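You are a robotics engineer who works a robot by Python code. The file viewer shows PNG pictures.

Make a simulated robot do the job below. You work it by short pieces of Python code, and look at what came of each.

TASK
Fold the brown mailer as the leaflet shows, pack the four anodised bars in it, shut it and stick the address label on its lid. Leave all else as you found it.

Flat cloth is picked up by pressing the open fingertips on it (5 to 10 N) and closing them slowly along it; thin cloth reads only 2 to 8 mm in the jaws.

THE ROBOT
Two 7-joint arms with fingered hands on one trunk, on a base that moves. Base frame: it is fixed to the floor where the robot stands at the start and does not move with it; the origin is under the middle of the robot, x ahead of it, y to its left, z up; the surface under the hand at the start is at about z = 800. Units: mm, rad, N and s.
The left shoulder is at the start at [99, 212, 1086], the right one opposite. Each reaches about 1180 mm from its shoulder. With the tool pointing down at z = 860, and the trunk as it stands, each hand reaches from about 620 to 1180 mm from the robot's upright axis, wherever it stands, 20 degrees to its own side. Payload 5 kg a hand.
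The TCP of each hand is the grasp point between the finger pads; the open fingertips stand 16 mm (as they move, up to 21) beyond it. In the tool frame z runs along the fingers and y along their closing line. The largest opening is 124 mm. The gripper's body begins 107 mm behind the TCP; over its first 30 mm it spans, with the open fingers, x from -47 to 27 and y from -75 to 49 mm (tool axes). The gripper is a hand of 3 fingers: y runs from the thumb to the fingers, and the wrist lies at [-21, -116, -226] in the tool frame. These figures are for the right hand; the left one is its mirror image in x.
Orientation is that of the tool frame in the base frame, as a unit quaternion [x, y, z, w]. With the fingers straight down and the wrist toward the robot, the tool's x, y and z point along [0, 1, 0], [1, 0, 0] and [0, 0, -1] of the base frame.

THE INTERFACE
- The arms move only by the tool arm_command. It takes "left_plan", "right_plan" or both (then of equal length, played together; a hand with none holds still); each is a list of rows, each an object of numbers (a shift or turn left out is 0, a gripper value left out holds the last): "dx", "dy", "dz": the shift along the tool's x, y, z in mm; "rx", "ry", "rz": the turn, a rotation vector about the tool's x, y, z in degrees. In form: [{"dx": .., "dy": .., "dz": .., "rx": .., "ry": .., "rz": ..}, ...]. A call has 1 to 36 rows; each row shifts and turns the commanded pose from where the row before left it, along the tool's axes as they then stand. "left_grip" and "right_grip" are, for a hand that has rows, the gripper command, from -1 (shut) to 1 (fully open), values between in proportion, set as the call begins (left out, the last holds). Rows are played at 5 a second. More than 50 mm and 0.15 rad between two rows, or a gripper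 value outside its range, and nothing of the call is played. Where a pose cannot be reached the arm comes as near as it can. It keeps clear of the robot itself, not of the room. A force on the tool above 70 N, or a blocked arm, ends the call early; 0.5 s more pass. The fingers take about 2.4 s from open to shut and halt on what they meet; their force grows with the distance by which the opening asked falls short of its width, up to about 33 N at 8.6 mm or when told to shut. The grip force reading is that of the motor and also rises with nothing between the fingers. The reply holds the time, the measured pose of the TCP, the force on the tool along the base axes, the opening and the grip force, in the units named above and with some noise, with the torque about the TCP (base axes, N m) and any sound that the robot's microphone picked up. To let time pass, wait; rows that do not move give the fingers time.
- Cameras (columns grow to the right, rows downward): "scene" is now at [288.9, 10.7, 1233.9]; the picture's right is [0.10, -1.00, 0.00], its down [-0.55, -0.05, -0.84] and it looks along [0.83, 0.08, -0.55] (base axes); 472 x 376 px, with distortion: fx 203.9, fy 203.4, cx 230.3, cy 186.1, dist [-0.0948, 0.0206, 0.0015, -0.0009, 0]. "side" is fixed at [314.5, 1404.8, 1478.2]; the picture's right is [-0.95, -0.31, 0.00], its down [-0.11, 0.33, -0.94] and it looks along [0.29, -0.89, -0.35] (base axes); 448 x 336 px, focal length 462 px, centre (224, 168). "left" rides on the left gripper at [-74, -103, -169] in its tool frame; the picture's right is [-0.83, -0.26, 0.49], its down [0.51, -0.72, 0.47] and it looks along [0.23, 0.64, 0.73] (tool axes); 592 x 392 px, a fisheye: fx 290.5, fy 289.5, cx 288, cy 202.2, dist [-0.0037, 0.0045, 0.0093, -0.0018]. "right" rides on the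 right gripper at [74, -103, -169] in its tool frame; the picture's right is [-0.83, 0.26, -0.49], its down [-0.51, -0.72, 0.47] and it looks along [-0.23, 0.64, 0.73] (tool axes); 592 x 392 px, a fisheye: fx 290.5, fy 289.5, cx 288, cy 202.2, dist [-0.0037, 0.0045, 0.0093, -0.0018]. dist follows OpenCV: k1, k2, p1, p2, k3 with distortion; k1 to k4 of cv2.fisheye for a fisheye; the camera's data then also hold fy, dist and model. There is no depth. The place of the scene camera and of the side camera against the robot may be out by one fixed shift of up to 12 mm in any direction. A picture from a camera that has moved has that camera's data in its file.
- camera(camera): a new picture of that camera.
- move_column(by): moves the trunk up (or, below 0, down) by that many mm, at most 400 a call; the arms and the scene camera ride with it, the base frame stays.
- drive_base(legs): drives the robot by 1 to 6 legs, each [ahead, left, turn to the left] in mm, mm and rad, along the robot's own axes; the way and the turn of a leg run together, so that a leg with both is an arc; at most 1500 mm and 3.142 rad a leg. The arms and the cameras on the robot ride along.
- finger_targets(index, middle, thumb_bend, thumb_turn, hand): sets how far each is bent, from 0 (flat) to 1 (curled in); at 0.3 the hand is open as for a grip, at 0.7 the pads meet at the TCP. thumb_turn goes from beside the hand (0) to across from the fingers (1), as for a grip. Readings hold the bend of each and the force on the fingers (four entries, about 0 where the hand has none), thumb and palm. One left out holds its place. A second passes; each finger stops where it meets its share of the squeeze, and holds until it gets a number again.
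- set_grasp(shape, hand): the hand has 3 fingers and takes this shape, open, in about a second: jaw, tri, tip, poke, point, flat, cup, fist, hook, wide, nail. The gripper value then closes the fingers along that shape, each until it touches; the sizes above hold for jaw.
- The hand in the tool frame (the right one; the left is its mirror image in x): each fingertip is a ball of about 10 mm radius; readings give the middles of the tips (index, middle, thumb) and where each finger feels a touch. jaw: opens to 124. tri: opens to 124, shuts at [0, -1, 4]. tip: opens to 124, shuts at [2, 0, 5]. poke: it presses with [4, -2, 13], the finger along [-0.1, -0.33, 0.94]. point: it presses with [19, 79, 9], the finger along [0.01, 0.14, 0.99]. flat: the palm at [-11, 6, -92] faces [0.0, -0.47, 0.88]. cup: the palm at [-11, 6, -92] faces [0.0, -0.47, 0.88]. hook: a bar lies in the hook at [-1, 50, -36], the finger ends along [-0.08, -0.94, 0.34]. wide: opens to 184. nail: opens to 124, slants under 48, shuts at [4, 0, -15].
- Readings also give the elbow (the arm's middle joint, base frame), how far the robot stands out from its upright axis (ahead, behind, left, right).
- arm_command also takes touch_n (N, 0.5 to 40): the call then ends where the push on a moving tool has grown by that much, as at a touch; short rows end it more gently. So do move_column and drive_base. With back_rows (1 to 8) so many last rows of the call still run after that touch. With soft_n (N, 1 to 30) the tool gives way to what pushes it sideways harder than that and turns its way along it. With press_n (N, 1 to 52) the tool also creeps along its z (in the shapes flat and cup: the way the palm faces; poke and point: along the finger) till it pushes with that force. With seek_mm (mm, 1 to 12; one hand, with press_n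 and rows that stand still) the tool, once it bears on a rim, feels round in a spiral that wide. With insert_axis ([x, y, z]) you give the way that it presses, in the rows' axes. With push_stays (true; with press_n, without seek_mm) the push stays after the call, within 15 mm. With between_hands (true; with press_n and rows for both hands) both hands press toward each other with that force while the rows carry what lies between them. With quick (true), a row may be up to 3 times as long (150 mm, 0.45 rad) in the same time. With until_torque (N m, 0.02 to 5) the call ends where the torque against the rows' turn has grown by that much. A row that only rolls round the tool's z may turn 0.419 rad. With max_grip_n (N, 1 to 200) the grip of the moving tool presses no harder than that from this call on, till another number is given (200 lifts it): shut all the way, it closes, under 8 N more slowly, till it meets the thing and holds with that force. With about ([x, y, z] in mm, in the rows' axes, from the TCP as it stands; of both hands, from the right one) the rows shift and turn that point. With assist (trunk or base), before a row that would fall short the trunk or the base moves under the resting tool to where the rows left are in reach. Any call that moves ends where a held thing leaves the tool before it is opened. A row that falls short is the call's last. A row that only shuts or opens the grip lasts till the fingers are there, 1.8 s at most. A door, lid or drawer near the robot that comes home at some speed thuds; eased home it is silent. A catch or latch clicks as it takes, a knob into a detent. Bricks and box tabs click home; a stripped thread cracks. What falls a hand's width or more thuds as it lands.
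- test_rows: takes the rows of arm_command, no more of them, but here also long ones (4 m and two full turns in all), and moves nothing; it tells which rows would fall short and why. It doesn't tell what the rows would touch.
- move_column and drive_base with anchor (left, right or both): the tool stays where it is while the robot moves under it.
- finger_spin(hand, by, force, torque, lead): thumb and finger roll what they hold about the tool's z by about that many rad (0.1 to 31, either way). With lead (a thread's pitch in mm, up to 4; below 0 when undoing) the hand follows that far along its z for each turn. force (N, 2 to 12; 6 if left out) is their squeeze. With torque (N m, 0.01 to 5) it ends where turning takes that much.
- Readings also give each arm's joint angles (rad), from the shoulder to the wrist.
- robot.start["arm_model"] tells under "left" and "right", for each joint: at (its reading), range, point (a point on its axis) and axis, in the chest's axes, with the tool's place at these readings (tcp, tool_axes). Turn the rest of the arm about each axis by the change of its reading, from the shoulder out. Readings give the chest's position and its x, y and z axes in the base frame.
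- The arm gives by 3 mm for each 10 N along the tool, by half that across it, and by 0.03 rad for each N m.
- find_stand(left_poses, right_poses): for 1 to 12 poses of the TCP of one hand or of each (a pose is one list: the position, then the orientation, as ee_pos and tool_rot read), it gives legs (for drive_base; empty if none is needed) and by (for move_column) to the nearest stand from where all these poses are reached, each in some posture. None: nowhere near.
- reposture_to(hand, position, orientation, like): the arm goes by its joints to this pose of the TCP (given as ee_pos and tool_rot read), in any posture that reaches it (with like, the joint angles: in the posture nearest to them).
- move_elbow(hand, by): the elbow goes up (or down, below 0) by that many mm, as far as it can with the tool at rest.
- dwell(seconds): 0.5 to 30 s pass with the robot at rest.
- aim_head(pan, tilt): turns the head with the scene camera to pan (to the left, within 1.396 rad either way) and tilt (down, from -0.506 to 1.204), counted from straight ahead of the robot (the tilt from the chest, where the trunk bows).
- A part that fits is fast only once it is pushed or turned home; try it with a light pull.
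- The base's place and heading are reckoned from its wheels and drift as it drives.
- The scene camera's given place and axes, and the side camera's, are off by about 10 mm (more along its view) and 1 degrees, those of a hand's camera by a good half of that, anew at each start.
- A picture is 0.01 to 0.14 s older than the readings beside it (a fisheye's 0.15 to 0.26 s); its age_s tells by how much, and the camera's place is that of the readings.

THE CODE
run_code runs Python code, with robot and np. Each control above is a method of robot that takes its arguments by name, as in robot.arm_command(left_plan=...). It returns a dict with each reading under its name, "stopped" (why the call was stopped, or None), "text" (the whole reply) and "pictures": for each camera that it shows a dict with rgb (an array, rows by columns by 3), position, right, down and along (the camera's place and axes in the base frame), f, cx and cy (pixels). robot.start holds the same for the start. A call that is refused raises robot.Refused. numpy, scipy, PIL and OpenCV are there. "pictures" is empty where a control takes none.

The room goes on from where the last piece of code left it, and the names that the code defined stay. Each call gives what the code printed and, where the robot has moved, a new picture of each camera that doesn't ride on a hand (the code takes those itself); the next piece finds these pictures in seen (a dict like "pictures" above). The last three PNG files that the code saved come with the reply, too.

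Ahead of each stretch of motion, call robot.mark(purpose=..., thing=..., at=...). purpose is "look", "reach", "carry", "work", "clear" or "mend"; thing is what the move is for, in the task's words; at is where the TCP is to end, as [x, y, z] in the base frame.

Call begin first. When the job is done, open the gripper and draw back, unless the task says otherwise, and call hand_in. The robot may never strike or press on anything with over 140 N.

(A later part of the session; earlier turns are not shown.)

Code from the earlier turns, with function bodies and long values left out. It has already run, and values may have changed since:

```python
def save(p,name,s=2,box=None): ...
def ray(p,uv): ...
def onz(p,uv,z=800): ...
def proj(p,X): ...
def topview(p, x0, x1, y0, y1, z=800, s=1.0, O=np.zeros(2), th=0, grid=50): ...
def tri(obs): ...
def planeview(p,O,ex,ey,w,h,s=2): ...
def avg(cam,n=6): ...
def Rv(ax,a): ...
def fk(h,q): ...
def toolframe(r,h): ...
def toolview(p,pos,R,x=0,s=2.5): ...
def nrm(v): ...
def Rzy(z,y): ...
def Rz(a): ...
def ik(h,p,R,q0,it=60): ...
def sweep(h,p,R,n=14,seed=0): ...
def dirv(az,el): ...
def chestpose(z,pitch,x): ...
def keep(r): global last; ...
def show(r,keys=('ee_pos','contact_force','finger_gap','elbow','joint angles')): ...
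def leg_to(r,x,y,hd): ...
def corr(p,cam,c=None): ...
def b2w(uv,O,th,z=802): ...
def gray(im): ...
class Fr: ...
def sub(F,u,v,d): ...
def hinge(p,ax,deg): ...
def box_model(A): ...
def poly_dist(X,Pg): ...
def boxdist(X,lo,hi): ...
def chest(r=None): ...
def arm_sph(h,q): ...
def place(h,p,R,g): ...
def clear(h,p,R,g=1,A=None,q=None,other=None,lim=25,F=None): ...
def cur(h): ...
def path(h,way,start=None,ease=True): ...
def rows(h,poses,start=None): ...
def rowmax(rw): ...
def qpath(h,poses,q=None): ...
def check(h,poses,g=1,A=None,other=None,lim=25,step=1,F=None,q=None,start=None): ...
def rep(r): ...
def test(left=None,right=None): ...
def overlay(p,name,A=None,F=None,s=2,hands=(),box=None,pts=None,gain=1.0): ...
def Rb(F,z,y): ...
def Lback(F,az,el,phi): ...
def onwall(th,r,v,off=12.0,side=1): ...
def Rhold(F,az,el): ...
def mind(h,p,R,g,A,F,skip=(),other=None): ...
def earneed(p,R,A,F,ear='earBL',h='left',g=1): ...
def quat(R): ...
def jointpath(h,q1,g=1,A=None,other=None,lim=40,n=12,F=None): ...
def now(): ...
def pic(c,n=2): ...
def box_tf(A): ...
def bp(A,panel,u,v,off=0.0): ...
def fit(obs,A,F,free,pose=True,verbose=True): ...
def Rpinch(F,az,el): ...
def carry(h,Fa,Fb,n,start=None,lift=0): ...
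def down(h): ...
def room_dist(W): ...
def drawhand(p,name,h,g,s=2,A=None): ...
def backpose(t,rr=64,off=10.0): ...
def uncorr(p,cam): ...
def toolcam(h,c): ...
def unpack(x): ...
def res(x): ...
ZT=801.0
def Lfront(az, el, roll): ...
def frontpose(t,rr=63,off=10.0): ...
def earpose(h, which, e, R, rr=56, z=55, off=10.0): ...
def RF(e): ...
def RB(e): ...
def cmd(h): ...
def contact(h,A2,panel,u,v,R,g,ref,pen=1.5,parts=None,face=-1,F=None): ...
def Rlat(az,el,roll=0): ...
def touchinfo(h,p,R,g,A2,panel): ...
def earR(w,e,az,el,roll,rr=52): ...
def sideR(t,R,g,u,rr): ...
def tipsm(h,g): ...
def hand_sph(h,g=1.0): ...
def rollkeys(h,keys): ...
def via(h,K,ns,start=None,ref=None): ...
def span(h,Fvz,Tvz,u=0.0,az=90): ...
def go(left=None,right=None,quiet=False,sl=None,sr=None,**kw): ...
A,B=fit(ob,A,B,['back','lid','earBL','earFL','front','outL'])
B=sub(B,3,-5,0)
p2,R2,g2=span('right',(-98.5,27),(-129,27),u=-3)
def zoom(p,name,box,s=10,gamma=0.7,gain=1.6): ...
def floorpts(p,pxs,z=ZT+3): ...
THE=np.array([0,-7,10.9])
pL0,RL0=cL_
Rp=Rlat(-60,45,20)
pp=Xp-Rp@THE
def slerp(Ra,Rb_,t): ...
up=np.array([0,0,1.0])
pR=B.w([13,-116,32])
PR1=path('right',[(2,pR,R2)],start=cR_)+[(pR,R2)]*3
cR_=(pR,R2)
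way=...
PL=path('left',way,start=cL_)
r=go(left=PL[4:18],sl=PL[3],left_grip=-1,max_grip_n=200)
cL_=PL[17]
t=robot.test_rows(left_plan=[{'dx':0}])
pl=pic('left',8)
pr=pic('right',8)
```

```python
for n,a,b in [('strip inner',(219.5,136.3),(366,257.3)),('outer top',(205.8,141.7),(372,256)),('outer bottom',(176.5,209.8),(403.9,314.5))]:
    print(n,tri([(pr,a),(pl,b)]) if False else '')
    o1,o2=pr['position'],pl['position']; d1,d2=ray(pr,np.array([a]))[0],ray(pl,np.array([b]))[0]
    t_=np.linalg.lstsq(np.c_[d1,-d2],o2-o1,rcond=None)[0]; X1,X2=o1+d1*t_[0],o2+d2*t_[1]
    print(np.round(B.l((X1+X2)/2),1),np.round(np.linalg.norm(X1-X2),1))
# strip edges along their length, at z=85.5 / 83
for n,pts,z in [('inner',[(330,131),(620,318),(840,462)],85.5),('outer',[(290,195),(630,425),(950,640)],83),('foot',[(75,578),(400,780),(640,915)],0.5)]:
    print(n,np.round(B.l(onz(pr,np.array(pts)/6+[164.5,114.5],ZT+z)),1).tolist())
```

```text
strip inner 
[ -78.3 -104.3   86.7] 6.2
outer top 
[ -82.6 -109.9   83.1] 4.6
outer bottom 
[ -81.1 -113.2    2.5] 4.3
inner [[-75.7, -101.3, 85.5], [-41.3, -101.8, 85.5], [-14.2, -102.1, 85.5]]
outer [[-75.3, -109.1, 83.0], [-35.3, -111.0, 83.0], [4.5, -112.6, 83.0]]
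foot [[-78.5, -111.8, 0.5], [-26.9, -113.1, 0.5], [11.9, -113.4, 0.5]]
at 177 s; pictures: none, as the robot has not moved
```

```python
Xp=B.w([-49,-104,86+8.5]); pp=Xp-Rp@THE
P=path('left',[(5,pp+up*9,Rp)],start=cL_)
print(rowmax(rows('left',P,cL_)))
robot.mark(purpose='mend',thing='top of the right side wall',at=pp.tolist())
r=go(left=P,sl=cL_); cL_=P[-1]
pl=pic('left',4); pr=pic('right',4)
pc,Rc=cur('left')
overlay(pr,'r.png',None,s=4,box=(130,20,370,260),gain=1.7,hands=('left',),pts=np.array([pc+Rc@THE,pc+Rc@THE-up*8.5,Xp-up*8.5]))
overlay(pl,'l.png',None,s=4,box=(230,180,450,360),gain=1.7,pts=np.array([pc+Rc@THE,pc+Rc@THE-up*8.5,Xp-up*8.5]))
```

```text
(np.float64(24.5), np.float64(0.078))
t 178.7 stopped: None
  left tcp(B) [ -50.9 -101.5  116.5] tips [[-57, -110, 114], [-35, -101, 119], [-49, -98, 112]] F [0.5 0.4 0. ] ff [0.0, 0.0, 0.0, 0.0, 0.0, 0.0] gap 0.0 q [0.93, 0.48, -0.76, 1.79, 1.47, -0.57, -0.98]
  right tcp(B) [  13.  -116.4   31.2] tips [[5, -95, 27], [29, -95, 27], [12, -123, 28]] F [ 0.1 -0.2  0.2] ff [0.9, 0.8, 0.0, 0.0, 1.7, 0.0] gap 16.2 q [1.31, 0.56, -0.92, 1.33, 1.55, -1.35, -1.12]
  > right_touch: [[9.4, 13.2, 4.4], [-15.4, 11.5, 3.3], [0.1, 1.2, 3.6]]
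  > left joints allow a turn about the tool's z of: [4.712, -3.142]
at 179 s; pictures: scene, side, r.png, l.png
```

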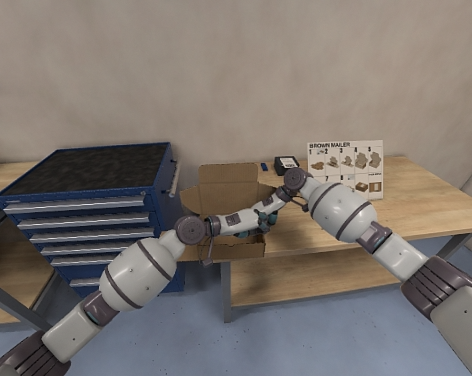

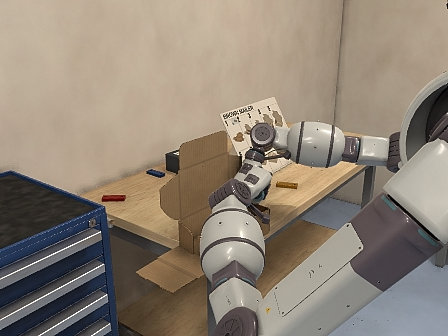

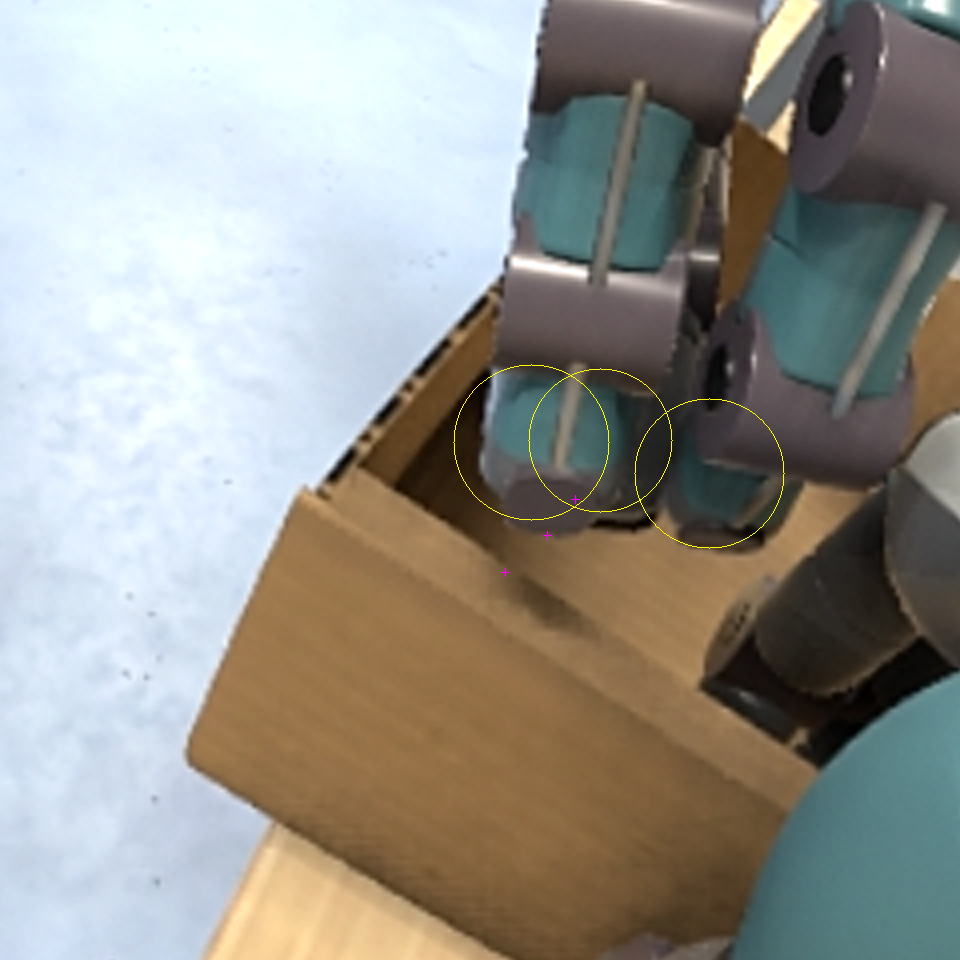

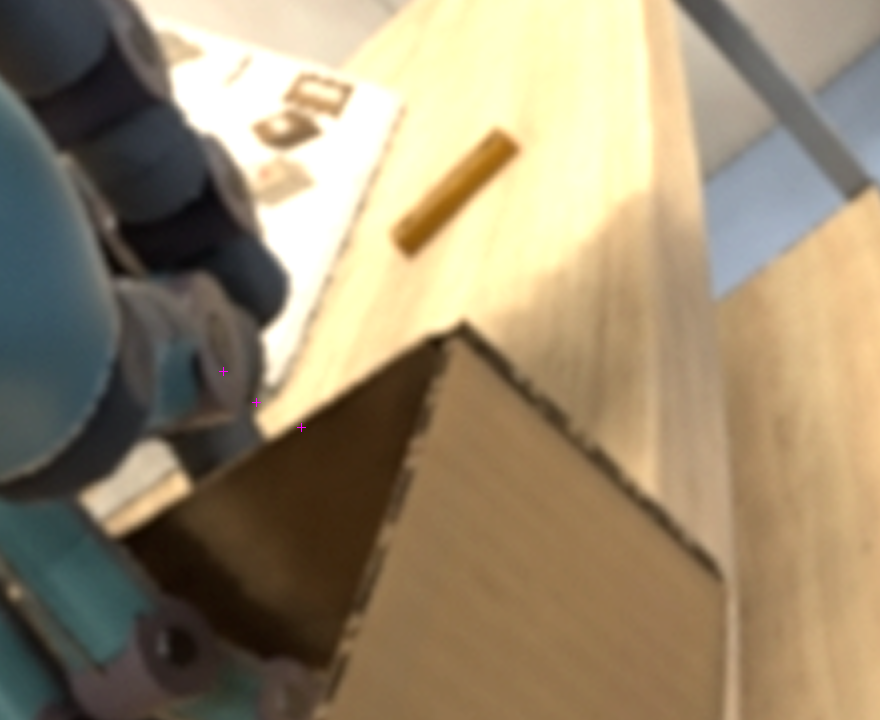

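```python
ax=(Rp.T@-up).tolist()
robot.mark(purpose='work',thing='top of the right side wall',at=(pp-up*3).tolist())
r=keep(robot.arm_command(left_plan=[{'dx':0}]*7,press_n=20,insert_axis=ax,push_stays=True)); rep(r)
pl=pic('left',4); pr=pic('right',4)
pc,Rc=cur('left')
overlay(pr,'r.png',None,s=4,box=(130,20,370,260),gain=1.7)
overlay(pl,'l.png',None,s=4,box=(230,180,450,360),gain=1.7)
```

```text
t 180.7 stopped: None
  left tcp(B) [ -51.2 -100.5   93. ] tips [[-56, -111, 91], [-35, -101, 95], [-51, -98, 88]] F [ 1.4  3.2 14.8] ff [16.2, 0.0, 0.1, 0.1, 0.0, 0.1] gap 0.0 q [0.9, 0.47, -0.75, 1.75, 1.52, -0.56, -1.08]
  right tcp(B) [  12.  -117.    31.6] tips [[4, -96, 28], [28, -96, 28], [12, -123, 29]] F [ 0.5 -1.3 -0.2] ff [0.2, 1.0, 0.1, 0.0, 2.3, 0.0] gap 14.7 q [1.3, 0.56, -0.92, 1.33, 1.56, -1.35, -1.12]
  > left_mean force: [0.88, 0.5, 7.76]
  > left_still pressing with: 20
  > left_touch: [[-8.8, -0.2, 8.6], -, -]
  > right_mean force: [-0.37, -0.59, 0.06]
  > right_touch: [[8.4, 11.8, 3.6], [-15.9, 11.9, 4.4], [-0.5, 1.9, 2.2]]
  > left joints allow a turn about the tool's z of: [4.712, -3.142]
at 181 s; pictures: scene, side, r.png, l.png
```

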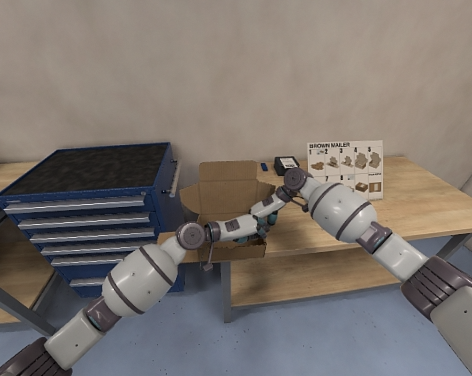

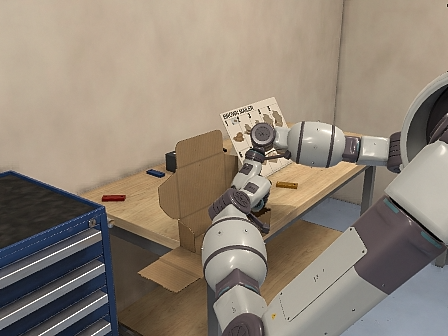

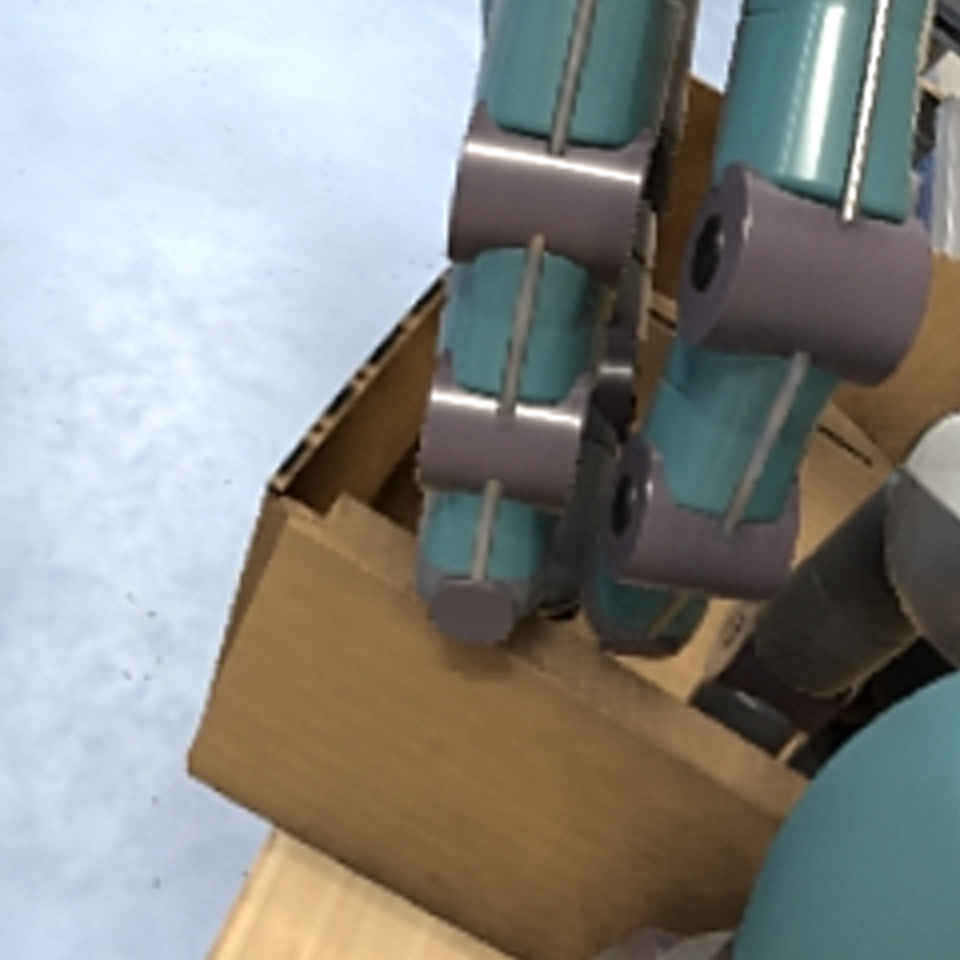

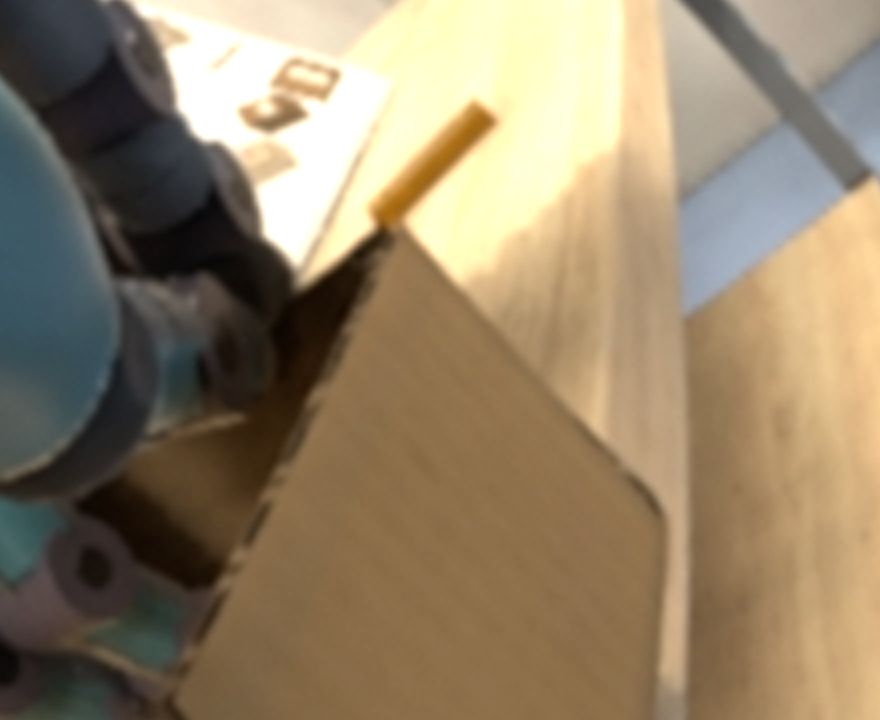

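```python
pl=pic('left',4); pr=pic('right',4); ps=pic('scene',6)
overlay(pr,'r.png',None,s=2,gain=1.4)
overlay(pl,'l.png',None,s=2,gain=1.4)
overlay(ps,'s.png',None,s=7,box=(160,150,300,275),gain=1.2)
```

```text
at 181 s; pictures: r.png, l.png, s.png
```

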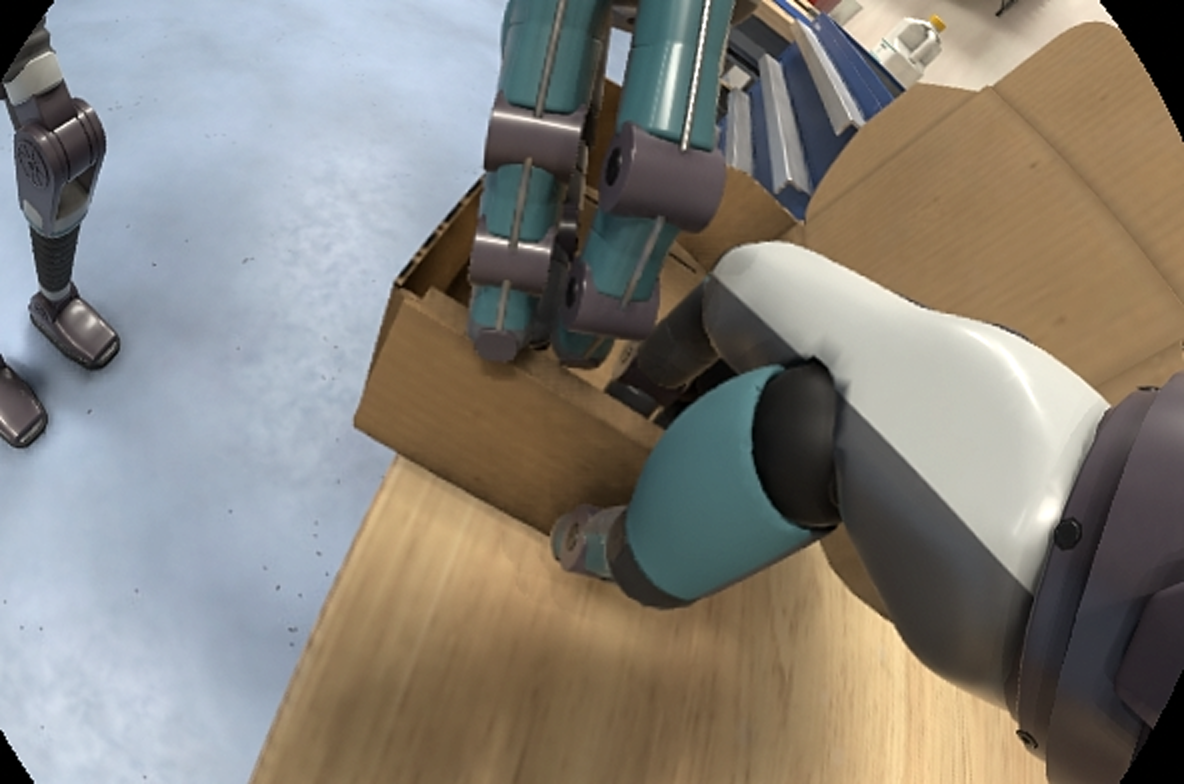

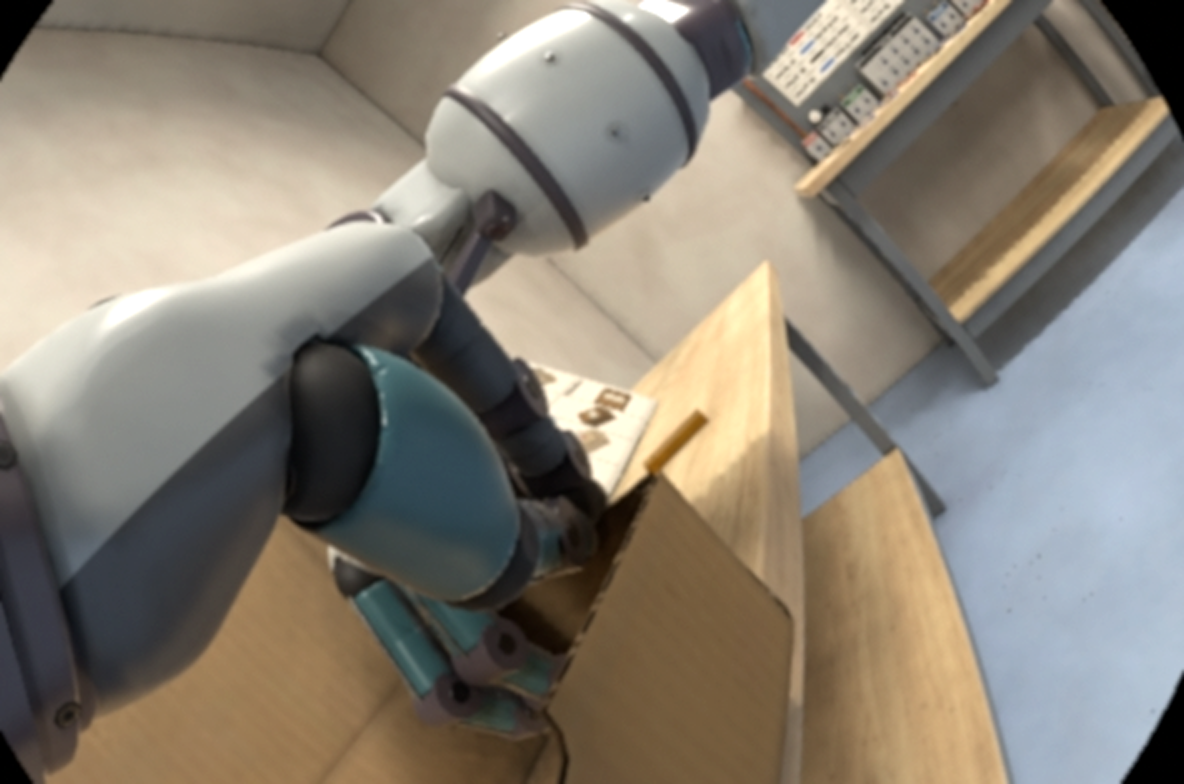

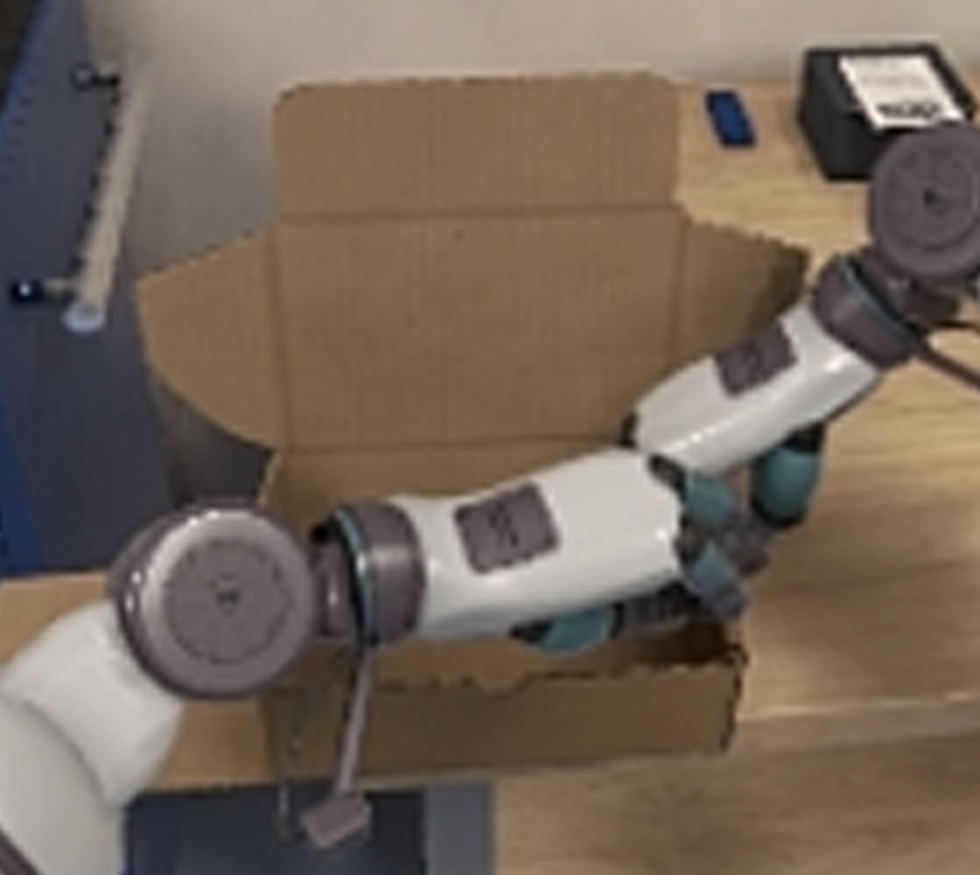

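```python
robot.mark(purpose='work',thing='right side wall of the mailer',at=cR_[0].tolist())
r=keep(robot.arm_command(right_plan=[{'dx':0}]*4,right_grip=-1,max_grip_n=16)); rep(r)
pl=pic('left',4); pr=pic('right',6)
overlay(pr,'r.png',None,s=6,box=(165,115,325,275),gain=2.0)
overlay(pl,'l.png',None,s=4,box=(200,200,420,392),gain=1.7)
```

```text
t 182.8 stopped: None
  left tcp(B) [ -51.8 -102.1   92. ] tips [[-57, -113, 89], [-36, -102, 95], [-51, -99, 87]] F [ 1.2  2.9 18.5] ff [18.5, 0.0, 0.0, 0.0, 0.0, 0.0] gap 0.0 q [0.9, 0.47, -0.75, 1.75, 1.53, -0.55, -1.08]
  right tcp(B) [  11.9 -116.8   31.6] tips [[3, -98, 28], [28, -97, 27], [12, -122, 29]] F [-2.8 -1.1 -0.3] ff [5.5, 4.5, 0.1, 0.0, 10.9, 0.1] gap 13.2 q [1.31, 0.56, -0.92, 1.32, 1.56, -1.36, -1.13]
  > left_mean force: [1.8, 1.75, 18.58]
  > left_still pressing with: 20
  > left_touch: [[-9.1, 1.3, 8.8], -, -]
  > right_mean force: [-0.53, -0.93, -0.19]
  > right_touch: [[8.1, 11.3, 4.0], [-16.1, 13.2, 3.9], [0.3, 3.6, 1.8]]
  > right joints allow a turn about the tool's z of: [2.094, -2.094]
at 183 s; pictures: scene, side, r.png, l.png
```

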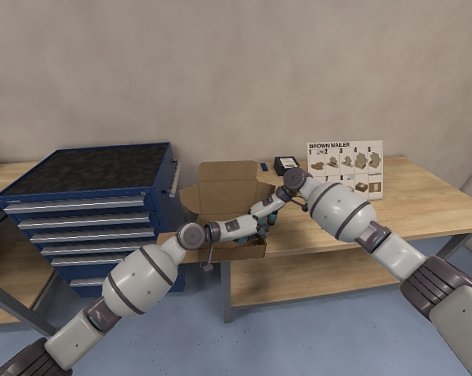

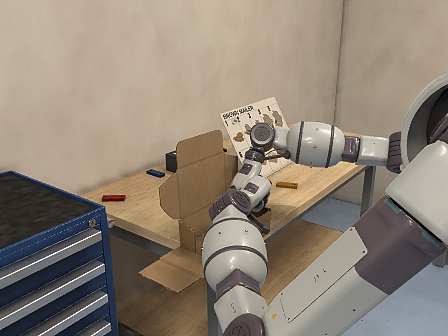

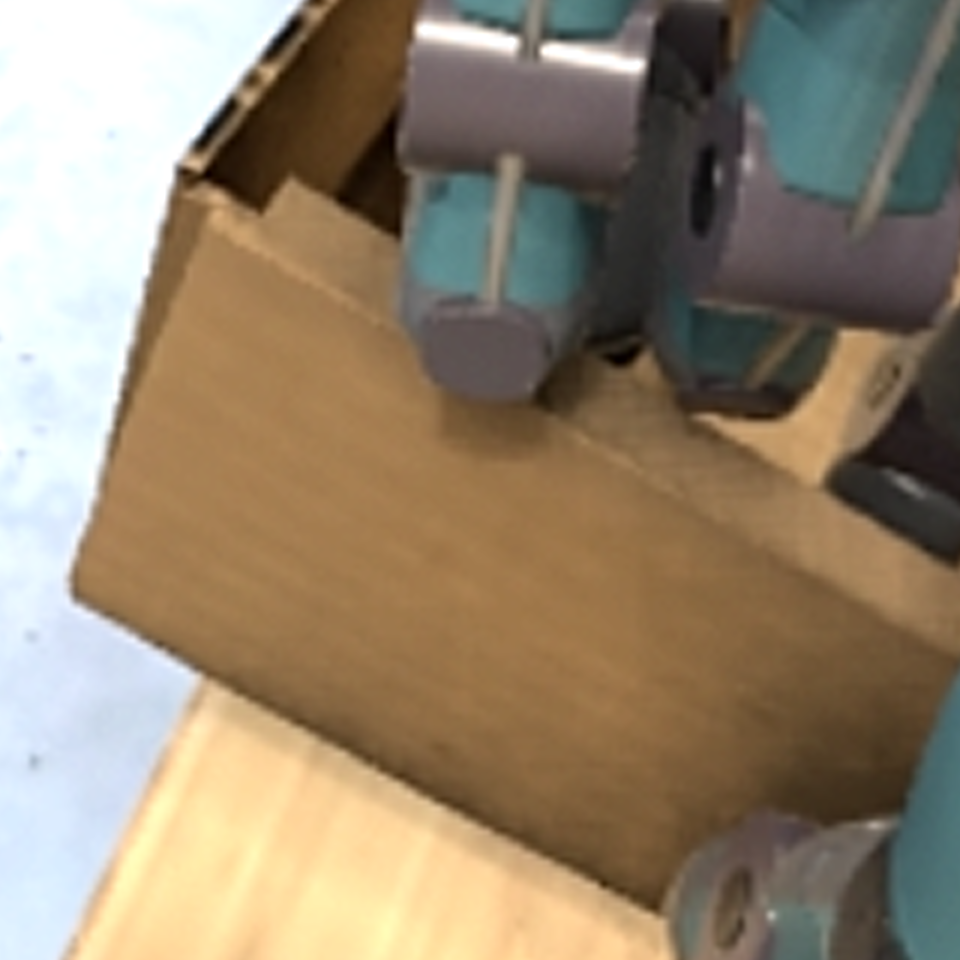

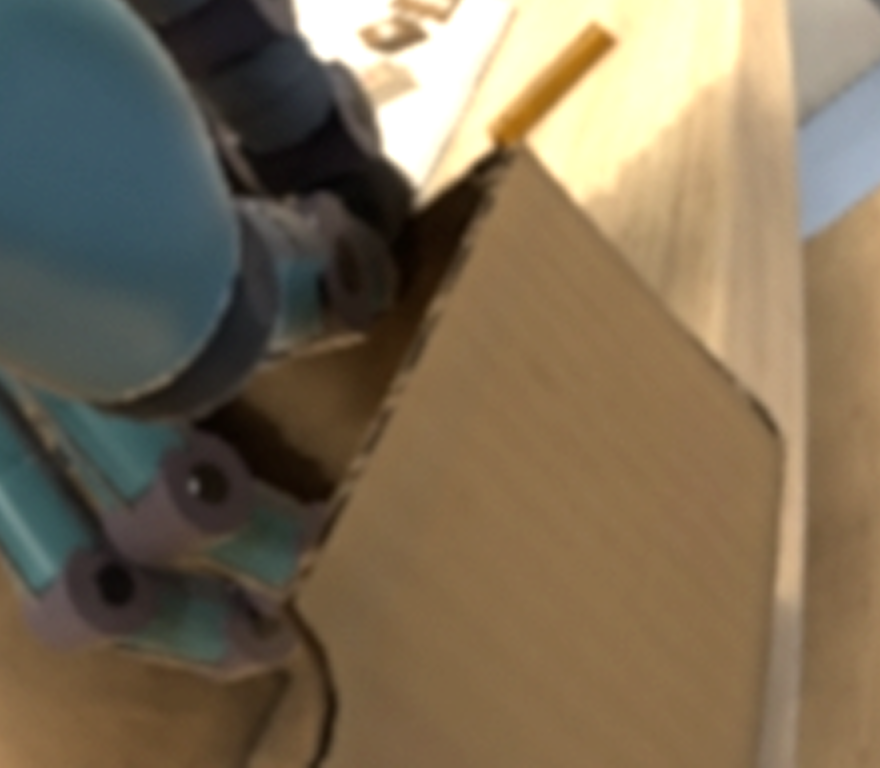

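```python
robot.mark(purpose='clear',thing='right side wall of the mailer',at=cR_[0].tolist())
r=keep(robot.arm_command(right_plan=[{'dx':0}]*2,right_grip=30/62-1)); rep(r)
pl=pic('left',4); pr=pic('right',6)
overlay(pr,'r.png',None,s=6,box=(165,115,325,275),gain=2.0)
overlay(pl,'l.png',None,s=4,box=(200,200,420,392),gain=1.7)
```

```text
t 184.6 stopped: None
  left tcp(B) [ -51.6 -102.    91.5] tips [[-58, -113, 89], [-35, -102, 95], [-52, -99, 86]] F [ 1.7  1.5 19.5] ff [18.5, 0.0, 0.0, 0.0, 0.1, 0.0] gap 0.0 q [0.89, 0.47, -0.75, 1.75, 1.53, -0.55, -1.09]
  right tcp(B) [  11.9 -117.3   32.3] tips [[3, -91, 28], [27, -92, 28], [12, -142, 28]] F [ 0.5 -0.5 -0.1] ff [0.0, 0.0, 0.0, 0.1, 0.0, 0.1] gap 32.2 q [1.31, 0.56, -0.92, 1.32, 1.56, -1.36, -1.12]
  > left_mean force: [2.17, 1.26, 19.24]
  > left_still pressing with: 20
  > left_touch: [[-9.6, 1.5, 9.8], -, -]
  > right_mean force: [-0.8, -0.12, -0.09]
  > right joints allow a turn about the tool's z of: [2.094, -2.094]
at 185 s; pictures: scene, side, r.png, l.png
```

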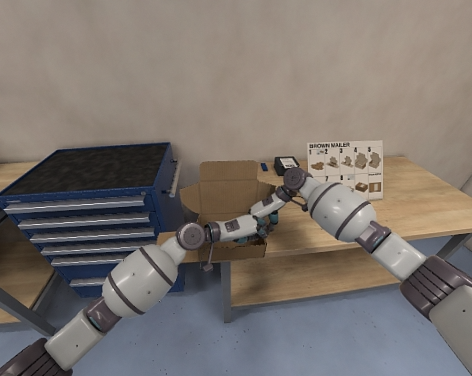

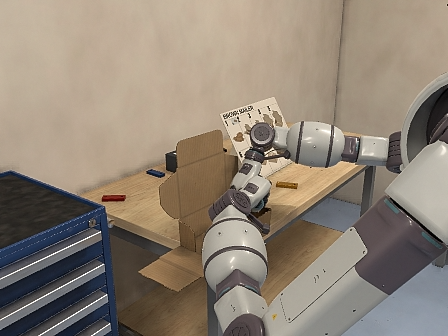

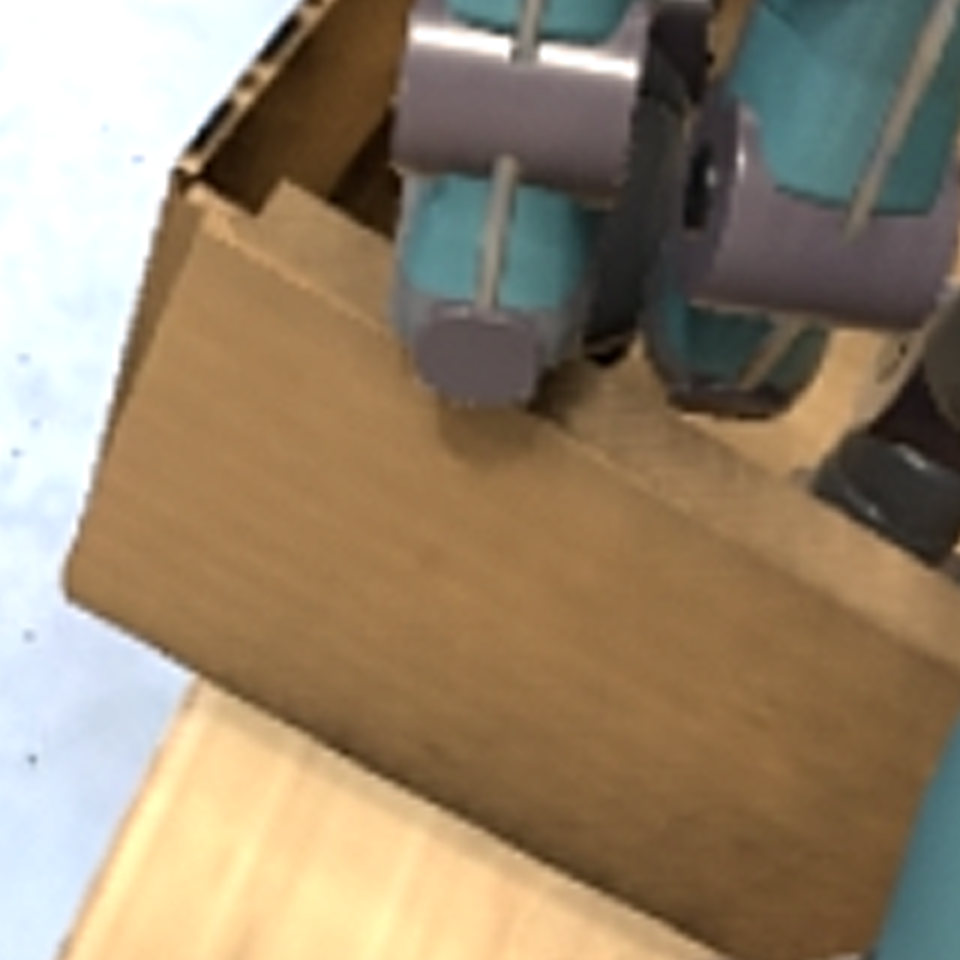

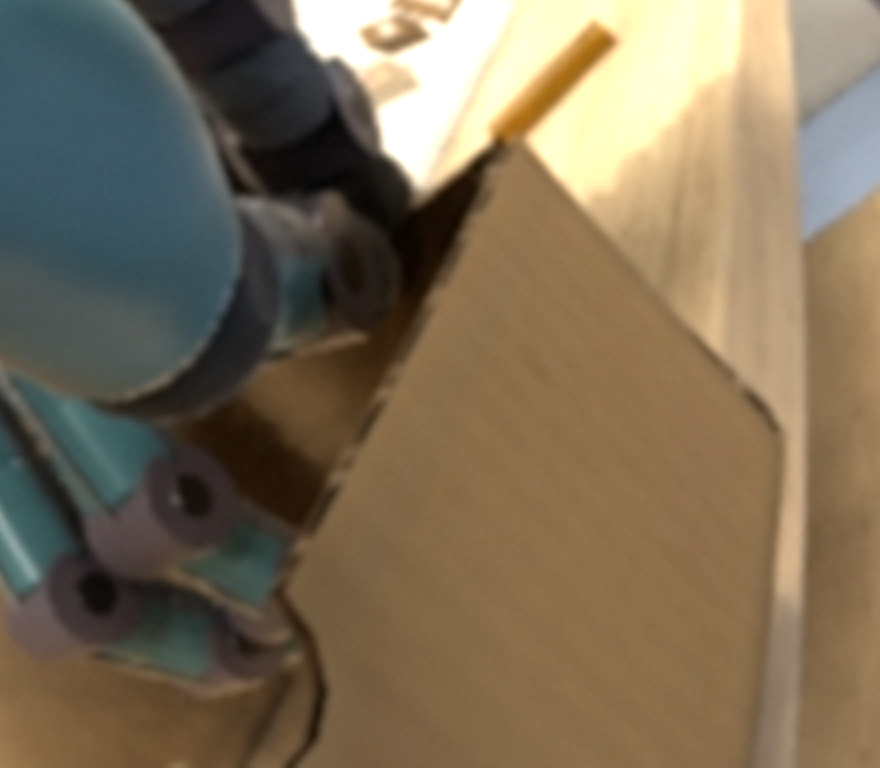

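```python
pc,Rc=cur('left'); c0=(pc-up*9,Rc)
P=path('left',[(2,pc+up*4,Rc),(3,pc+B.R@np.array([-6,30,35]),Rc)],start=c0)
robot.mark(purpose='clear',thing='top of the right side wall',at=P[-1][0].tolist())
r=go(left=P,sl=c0)
pl=pic('left',4); pr=pic('right',6)
overlay(pr,'r.png',None,s=6,box=(165,115,325,275),gain=2.0)
overlay(pl,'l.png',None,s=4,box=(200,200,420,392),gain=1.7)
```

```text
t 186.3 stopped: None
  left tcp(B) [-56.7 -72.7 126.7] tips [[-63, -82, 125], [-40, -73, 130], [-56, -70, 123]] F [-1.3 -0.1 -0.2] ff [0.0, 0.1, 0.0, 0.0, 0.0, 0.1] gap 0.0 q [0.91, 0.53, -0.73, 1.84, 1.5, -0.58, -0.97]
  right tcp(B) [  12.8 -117.2   31.3] tips [[4, -92, 27], [28, -92, 27], [13, -142, 27]] F [ 0.1 -0.1  0.3] ff [0.0, 0.0, 0.0, 0.0, 0.0, 0.0] gap 31.7 q [1.31, 0.56, -0.92, 1.32, 1.56, -1.36, -1.12]
  > left joints allow a turn about the tool's z of: [4.712, -2.967]
at 186 s; pictures: scene, side, r.png, l.png
```

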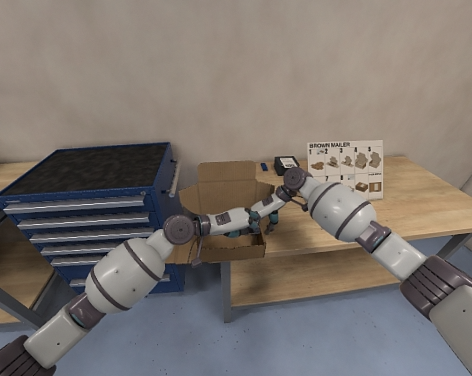

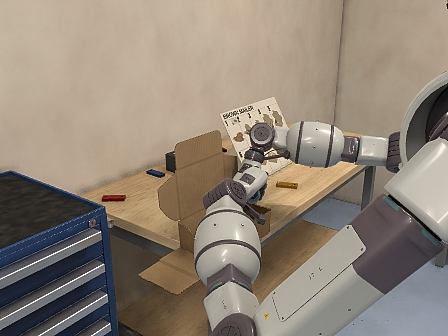

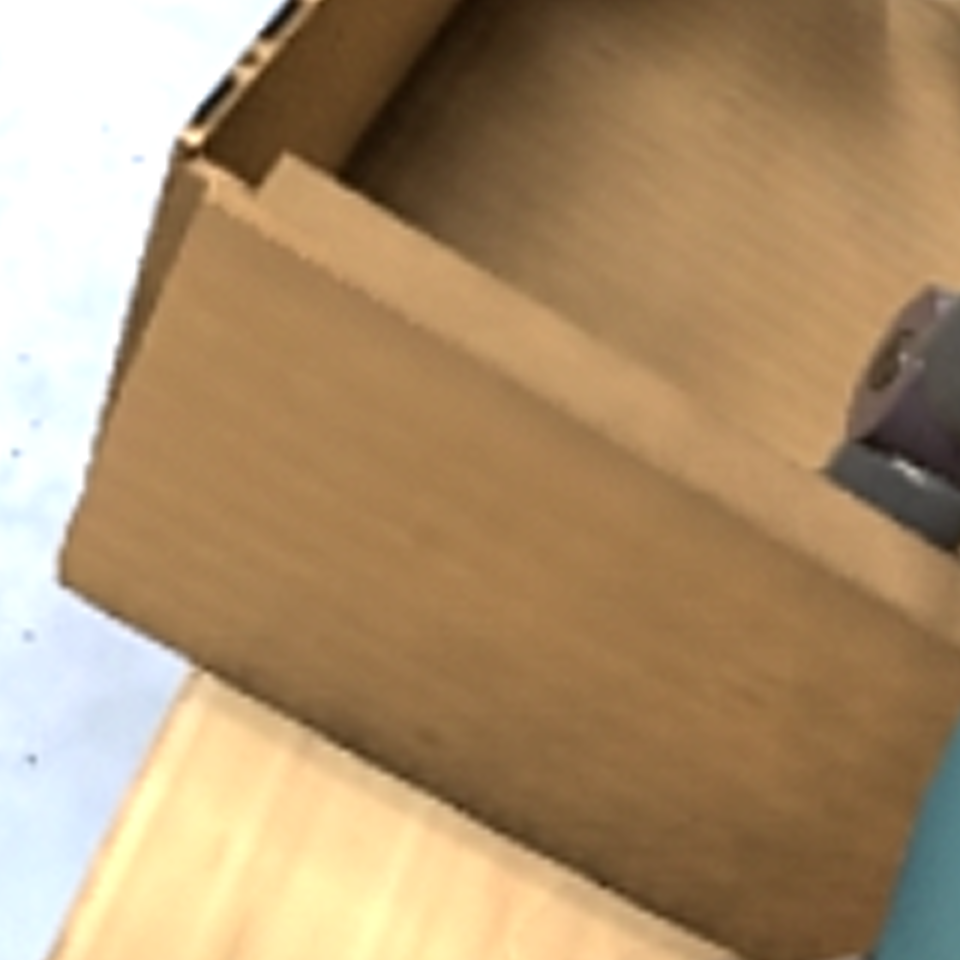

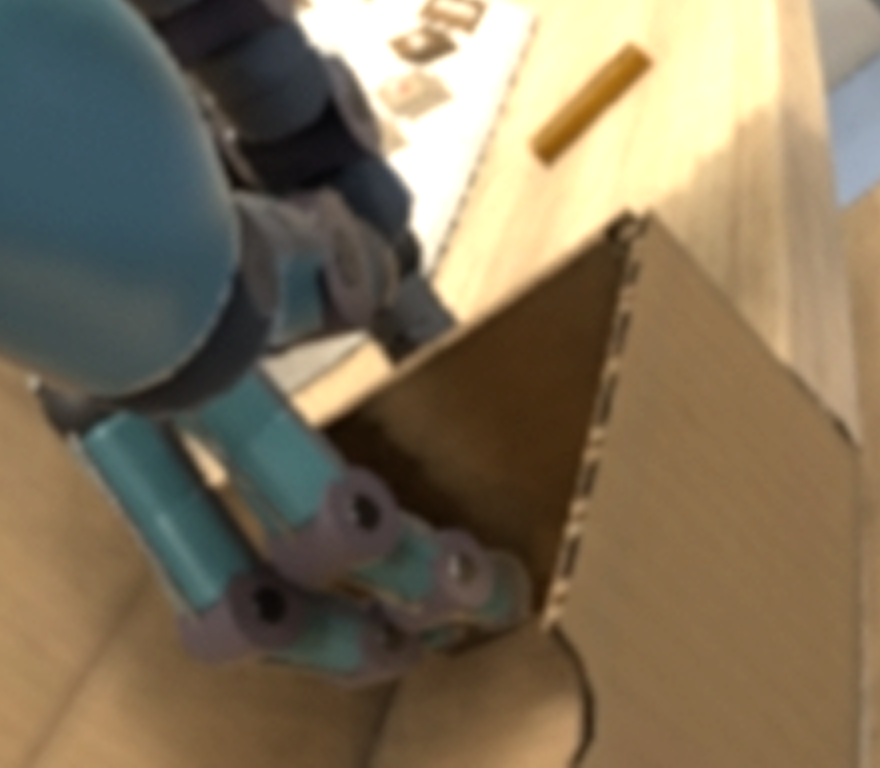

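```python
pl=pic('left',4); pr=pic('right',6); ps=pic('scene',6)
A.update(inR=180,outR=90,front=86,back=86,lid=0)
B1=sub(B,0,4,0)
overlay(pr,'r.png',A,F=B1,s=3,box=(150,0,592,320),gain=1.5)
overlay(ps,'s.png',A,F=B1,s=7,box=(140,150,300,275),gain=1.2)
overlay(pl,'l.png',A,F=B1,s=2,gain=1.4)
```

```text
at 186 s; pictures: r.png, s.png, l.png
```

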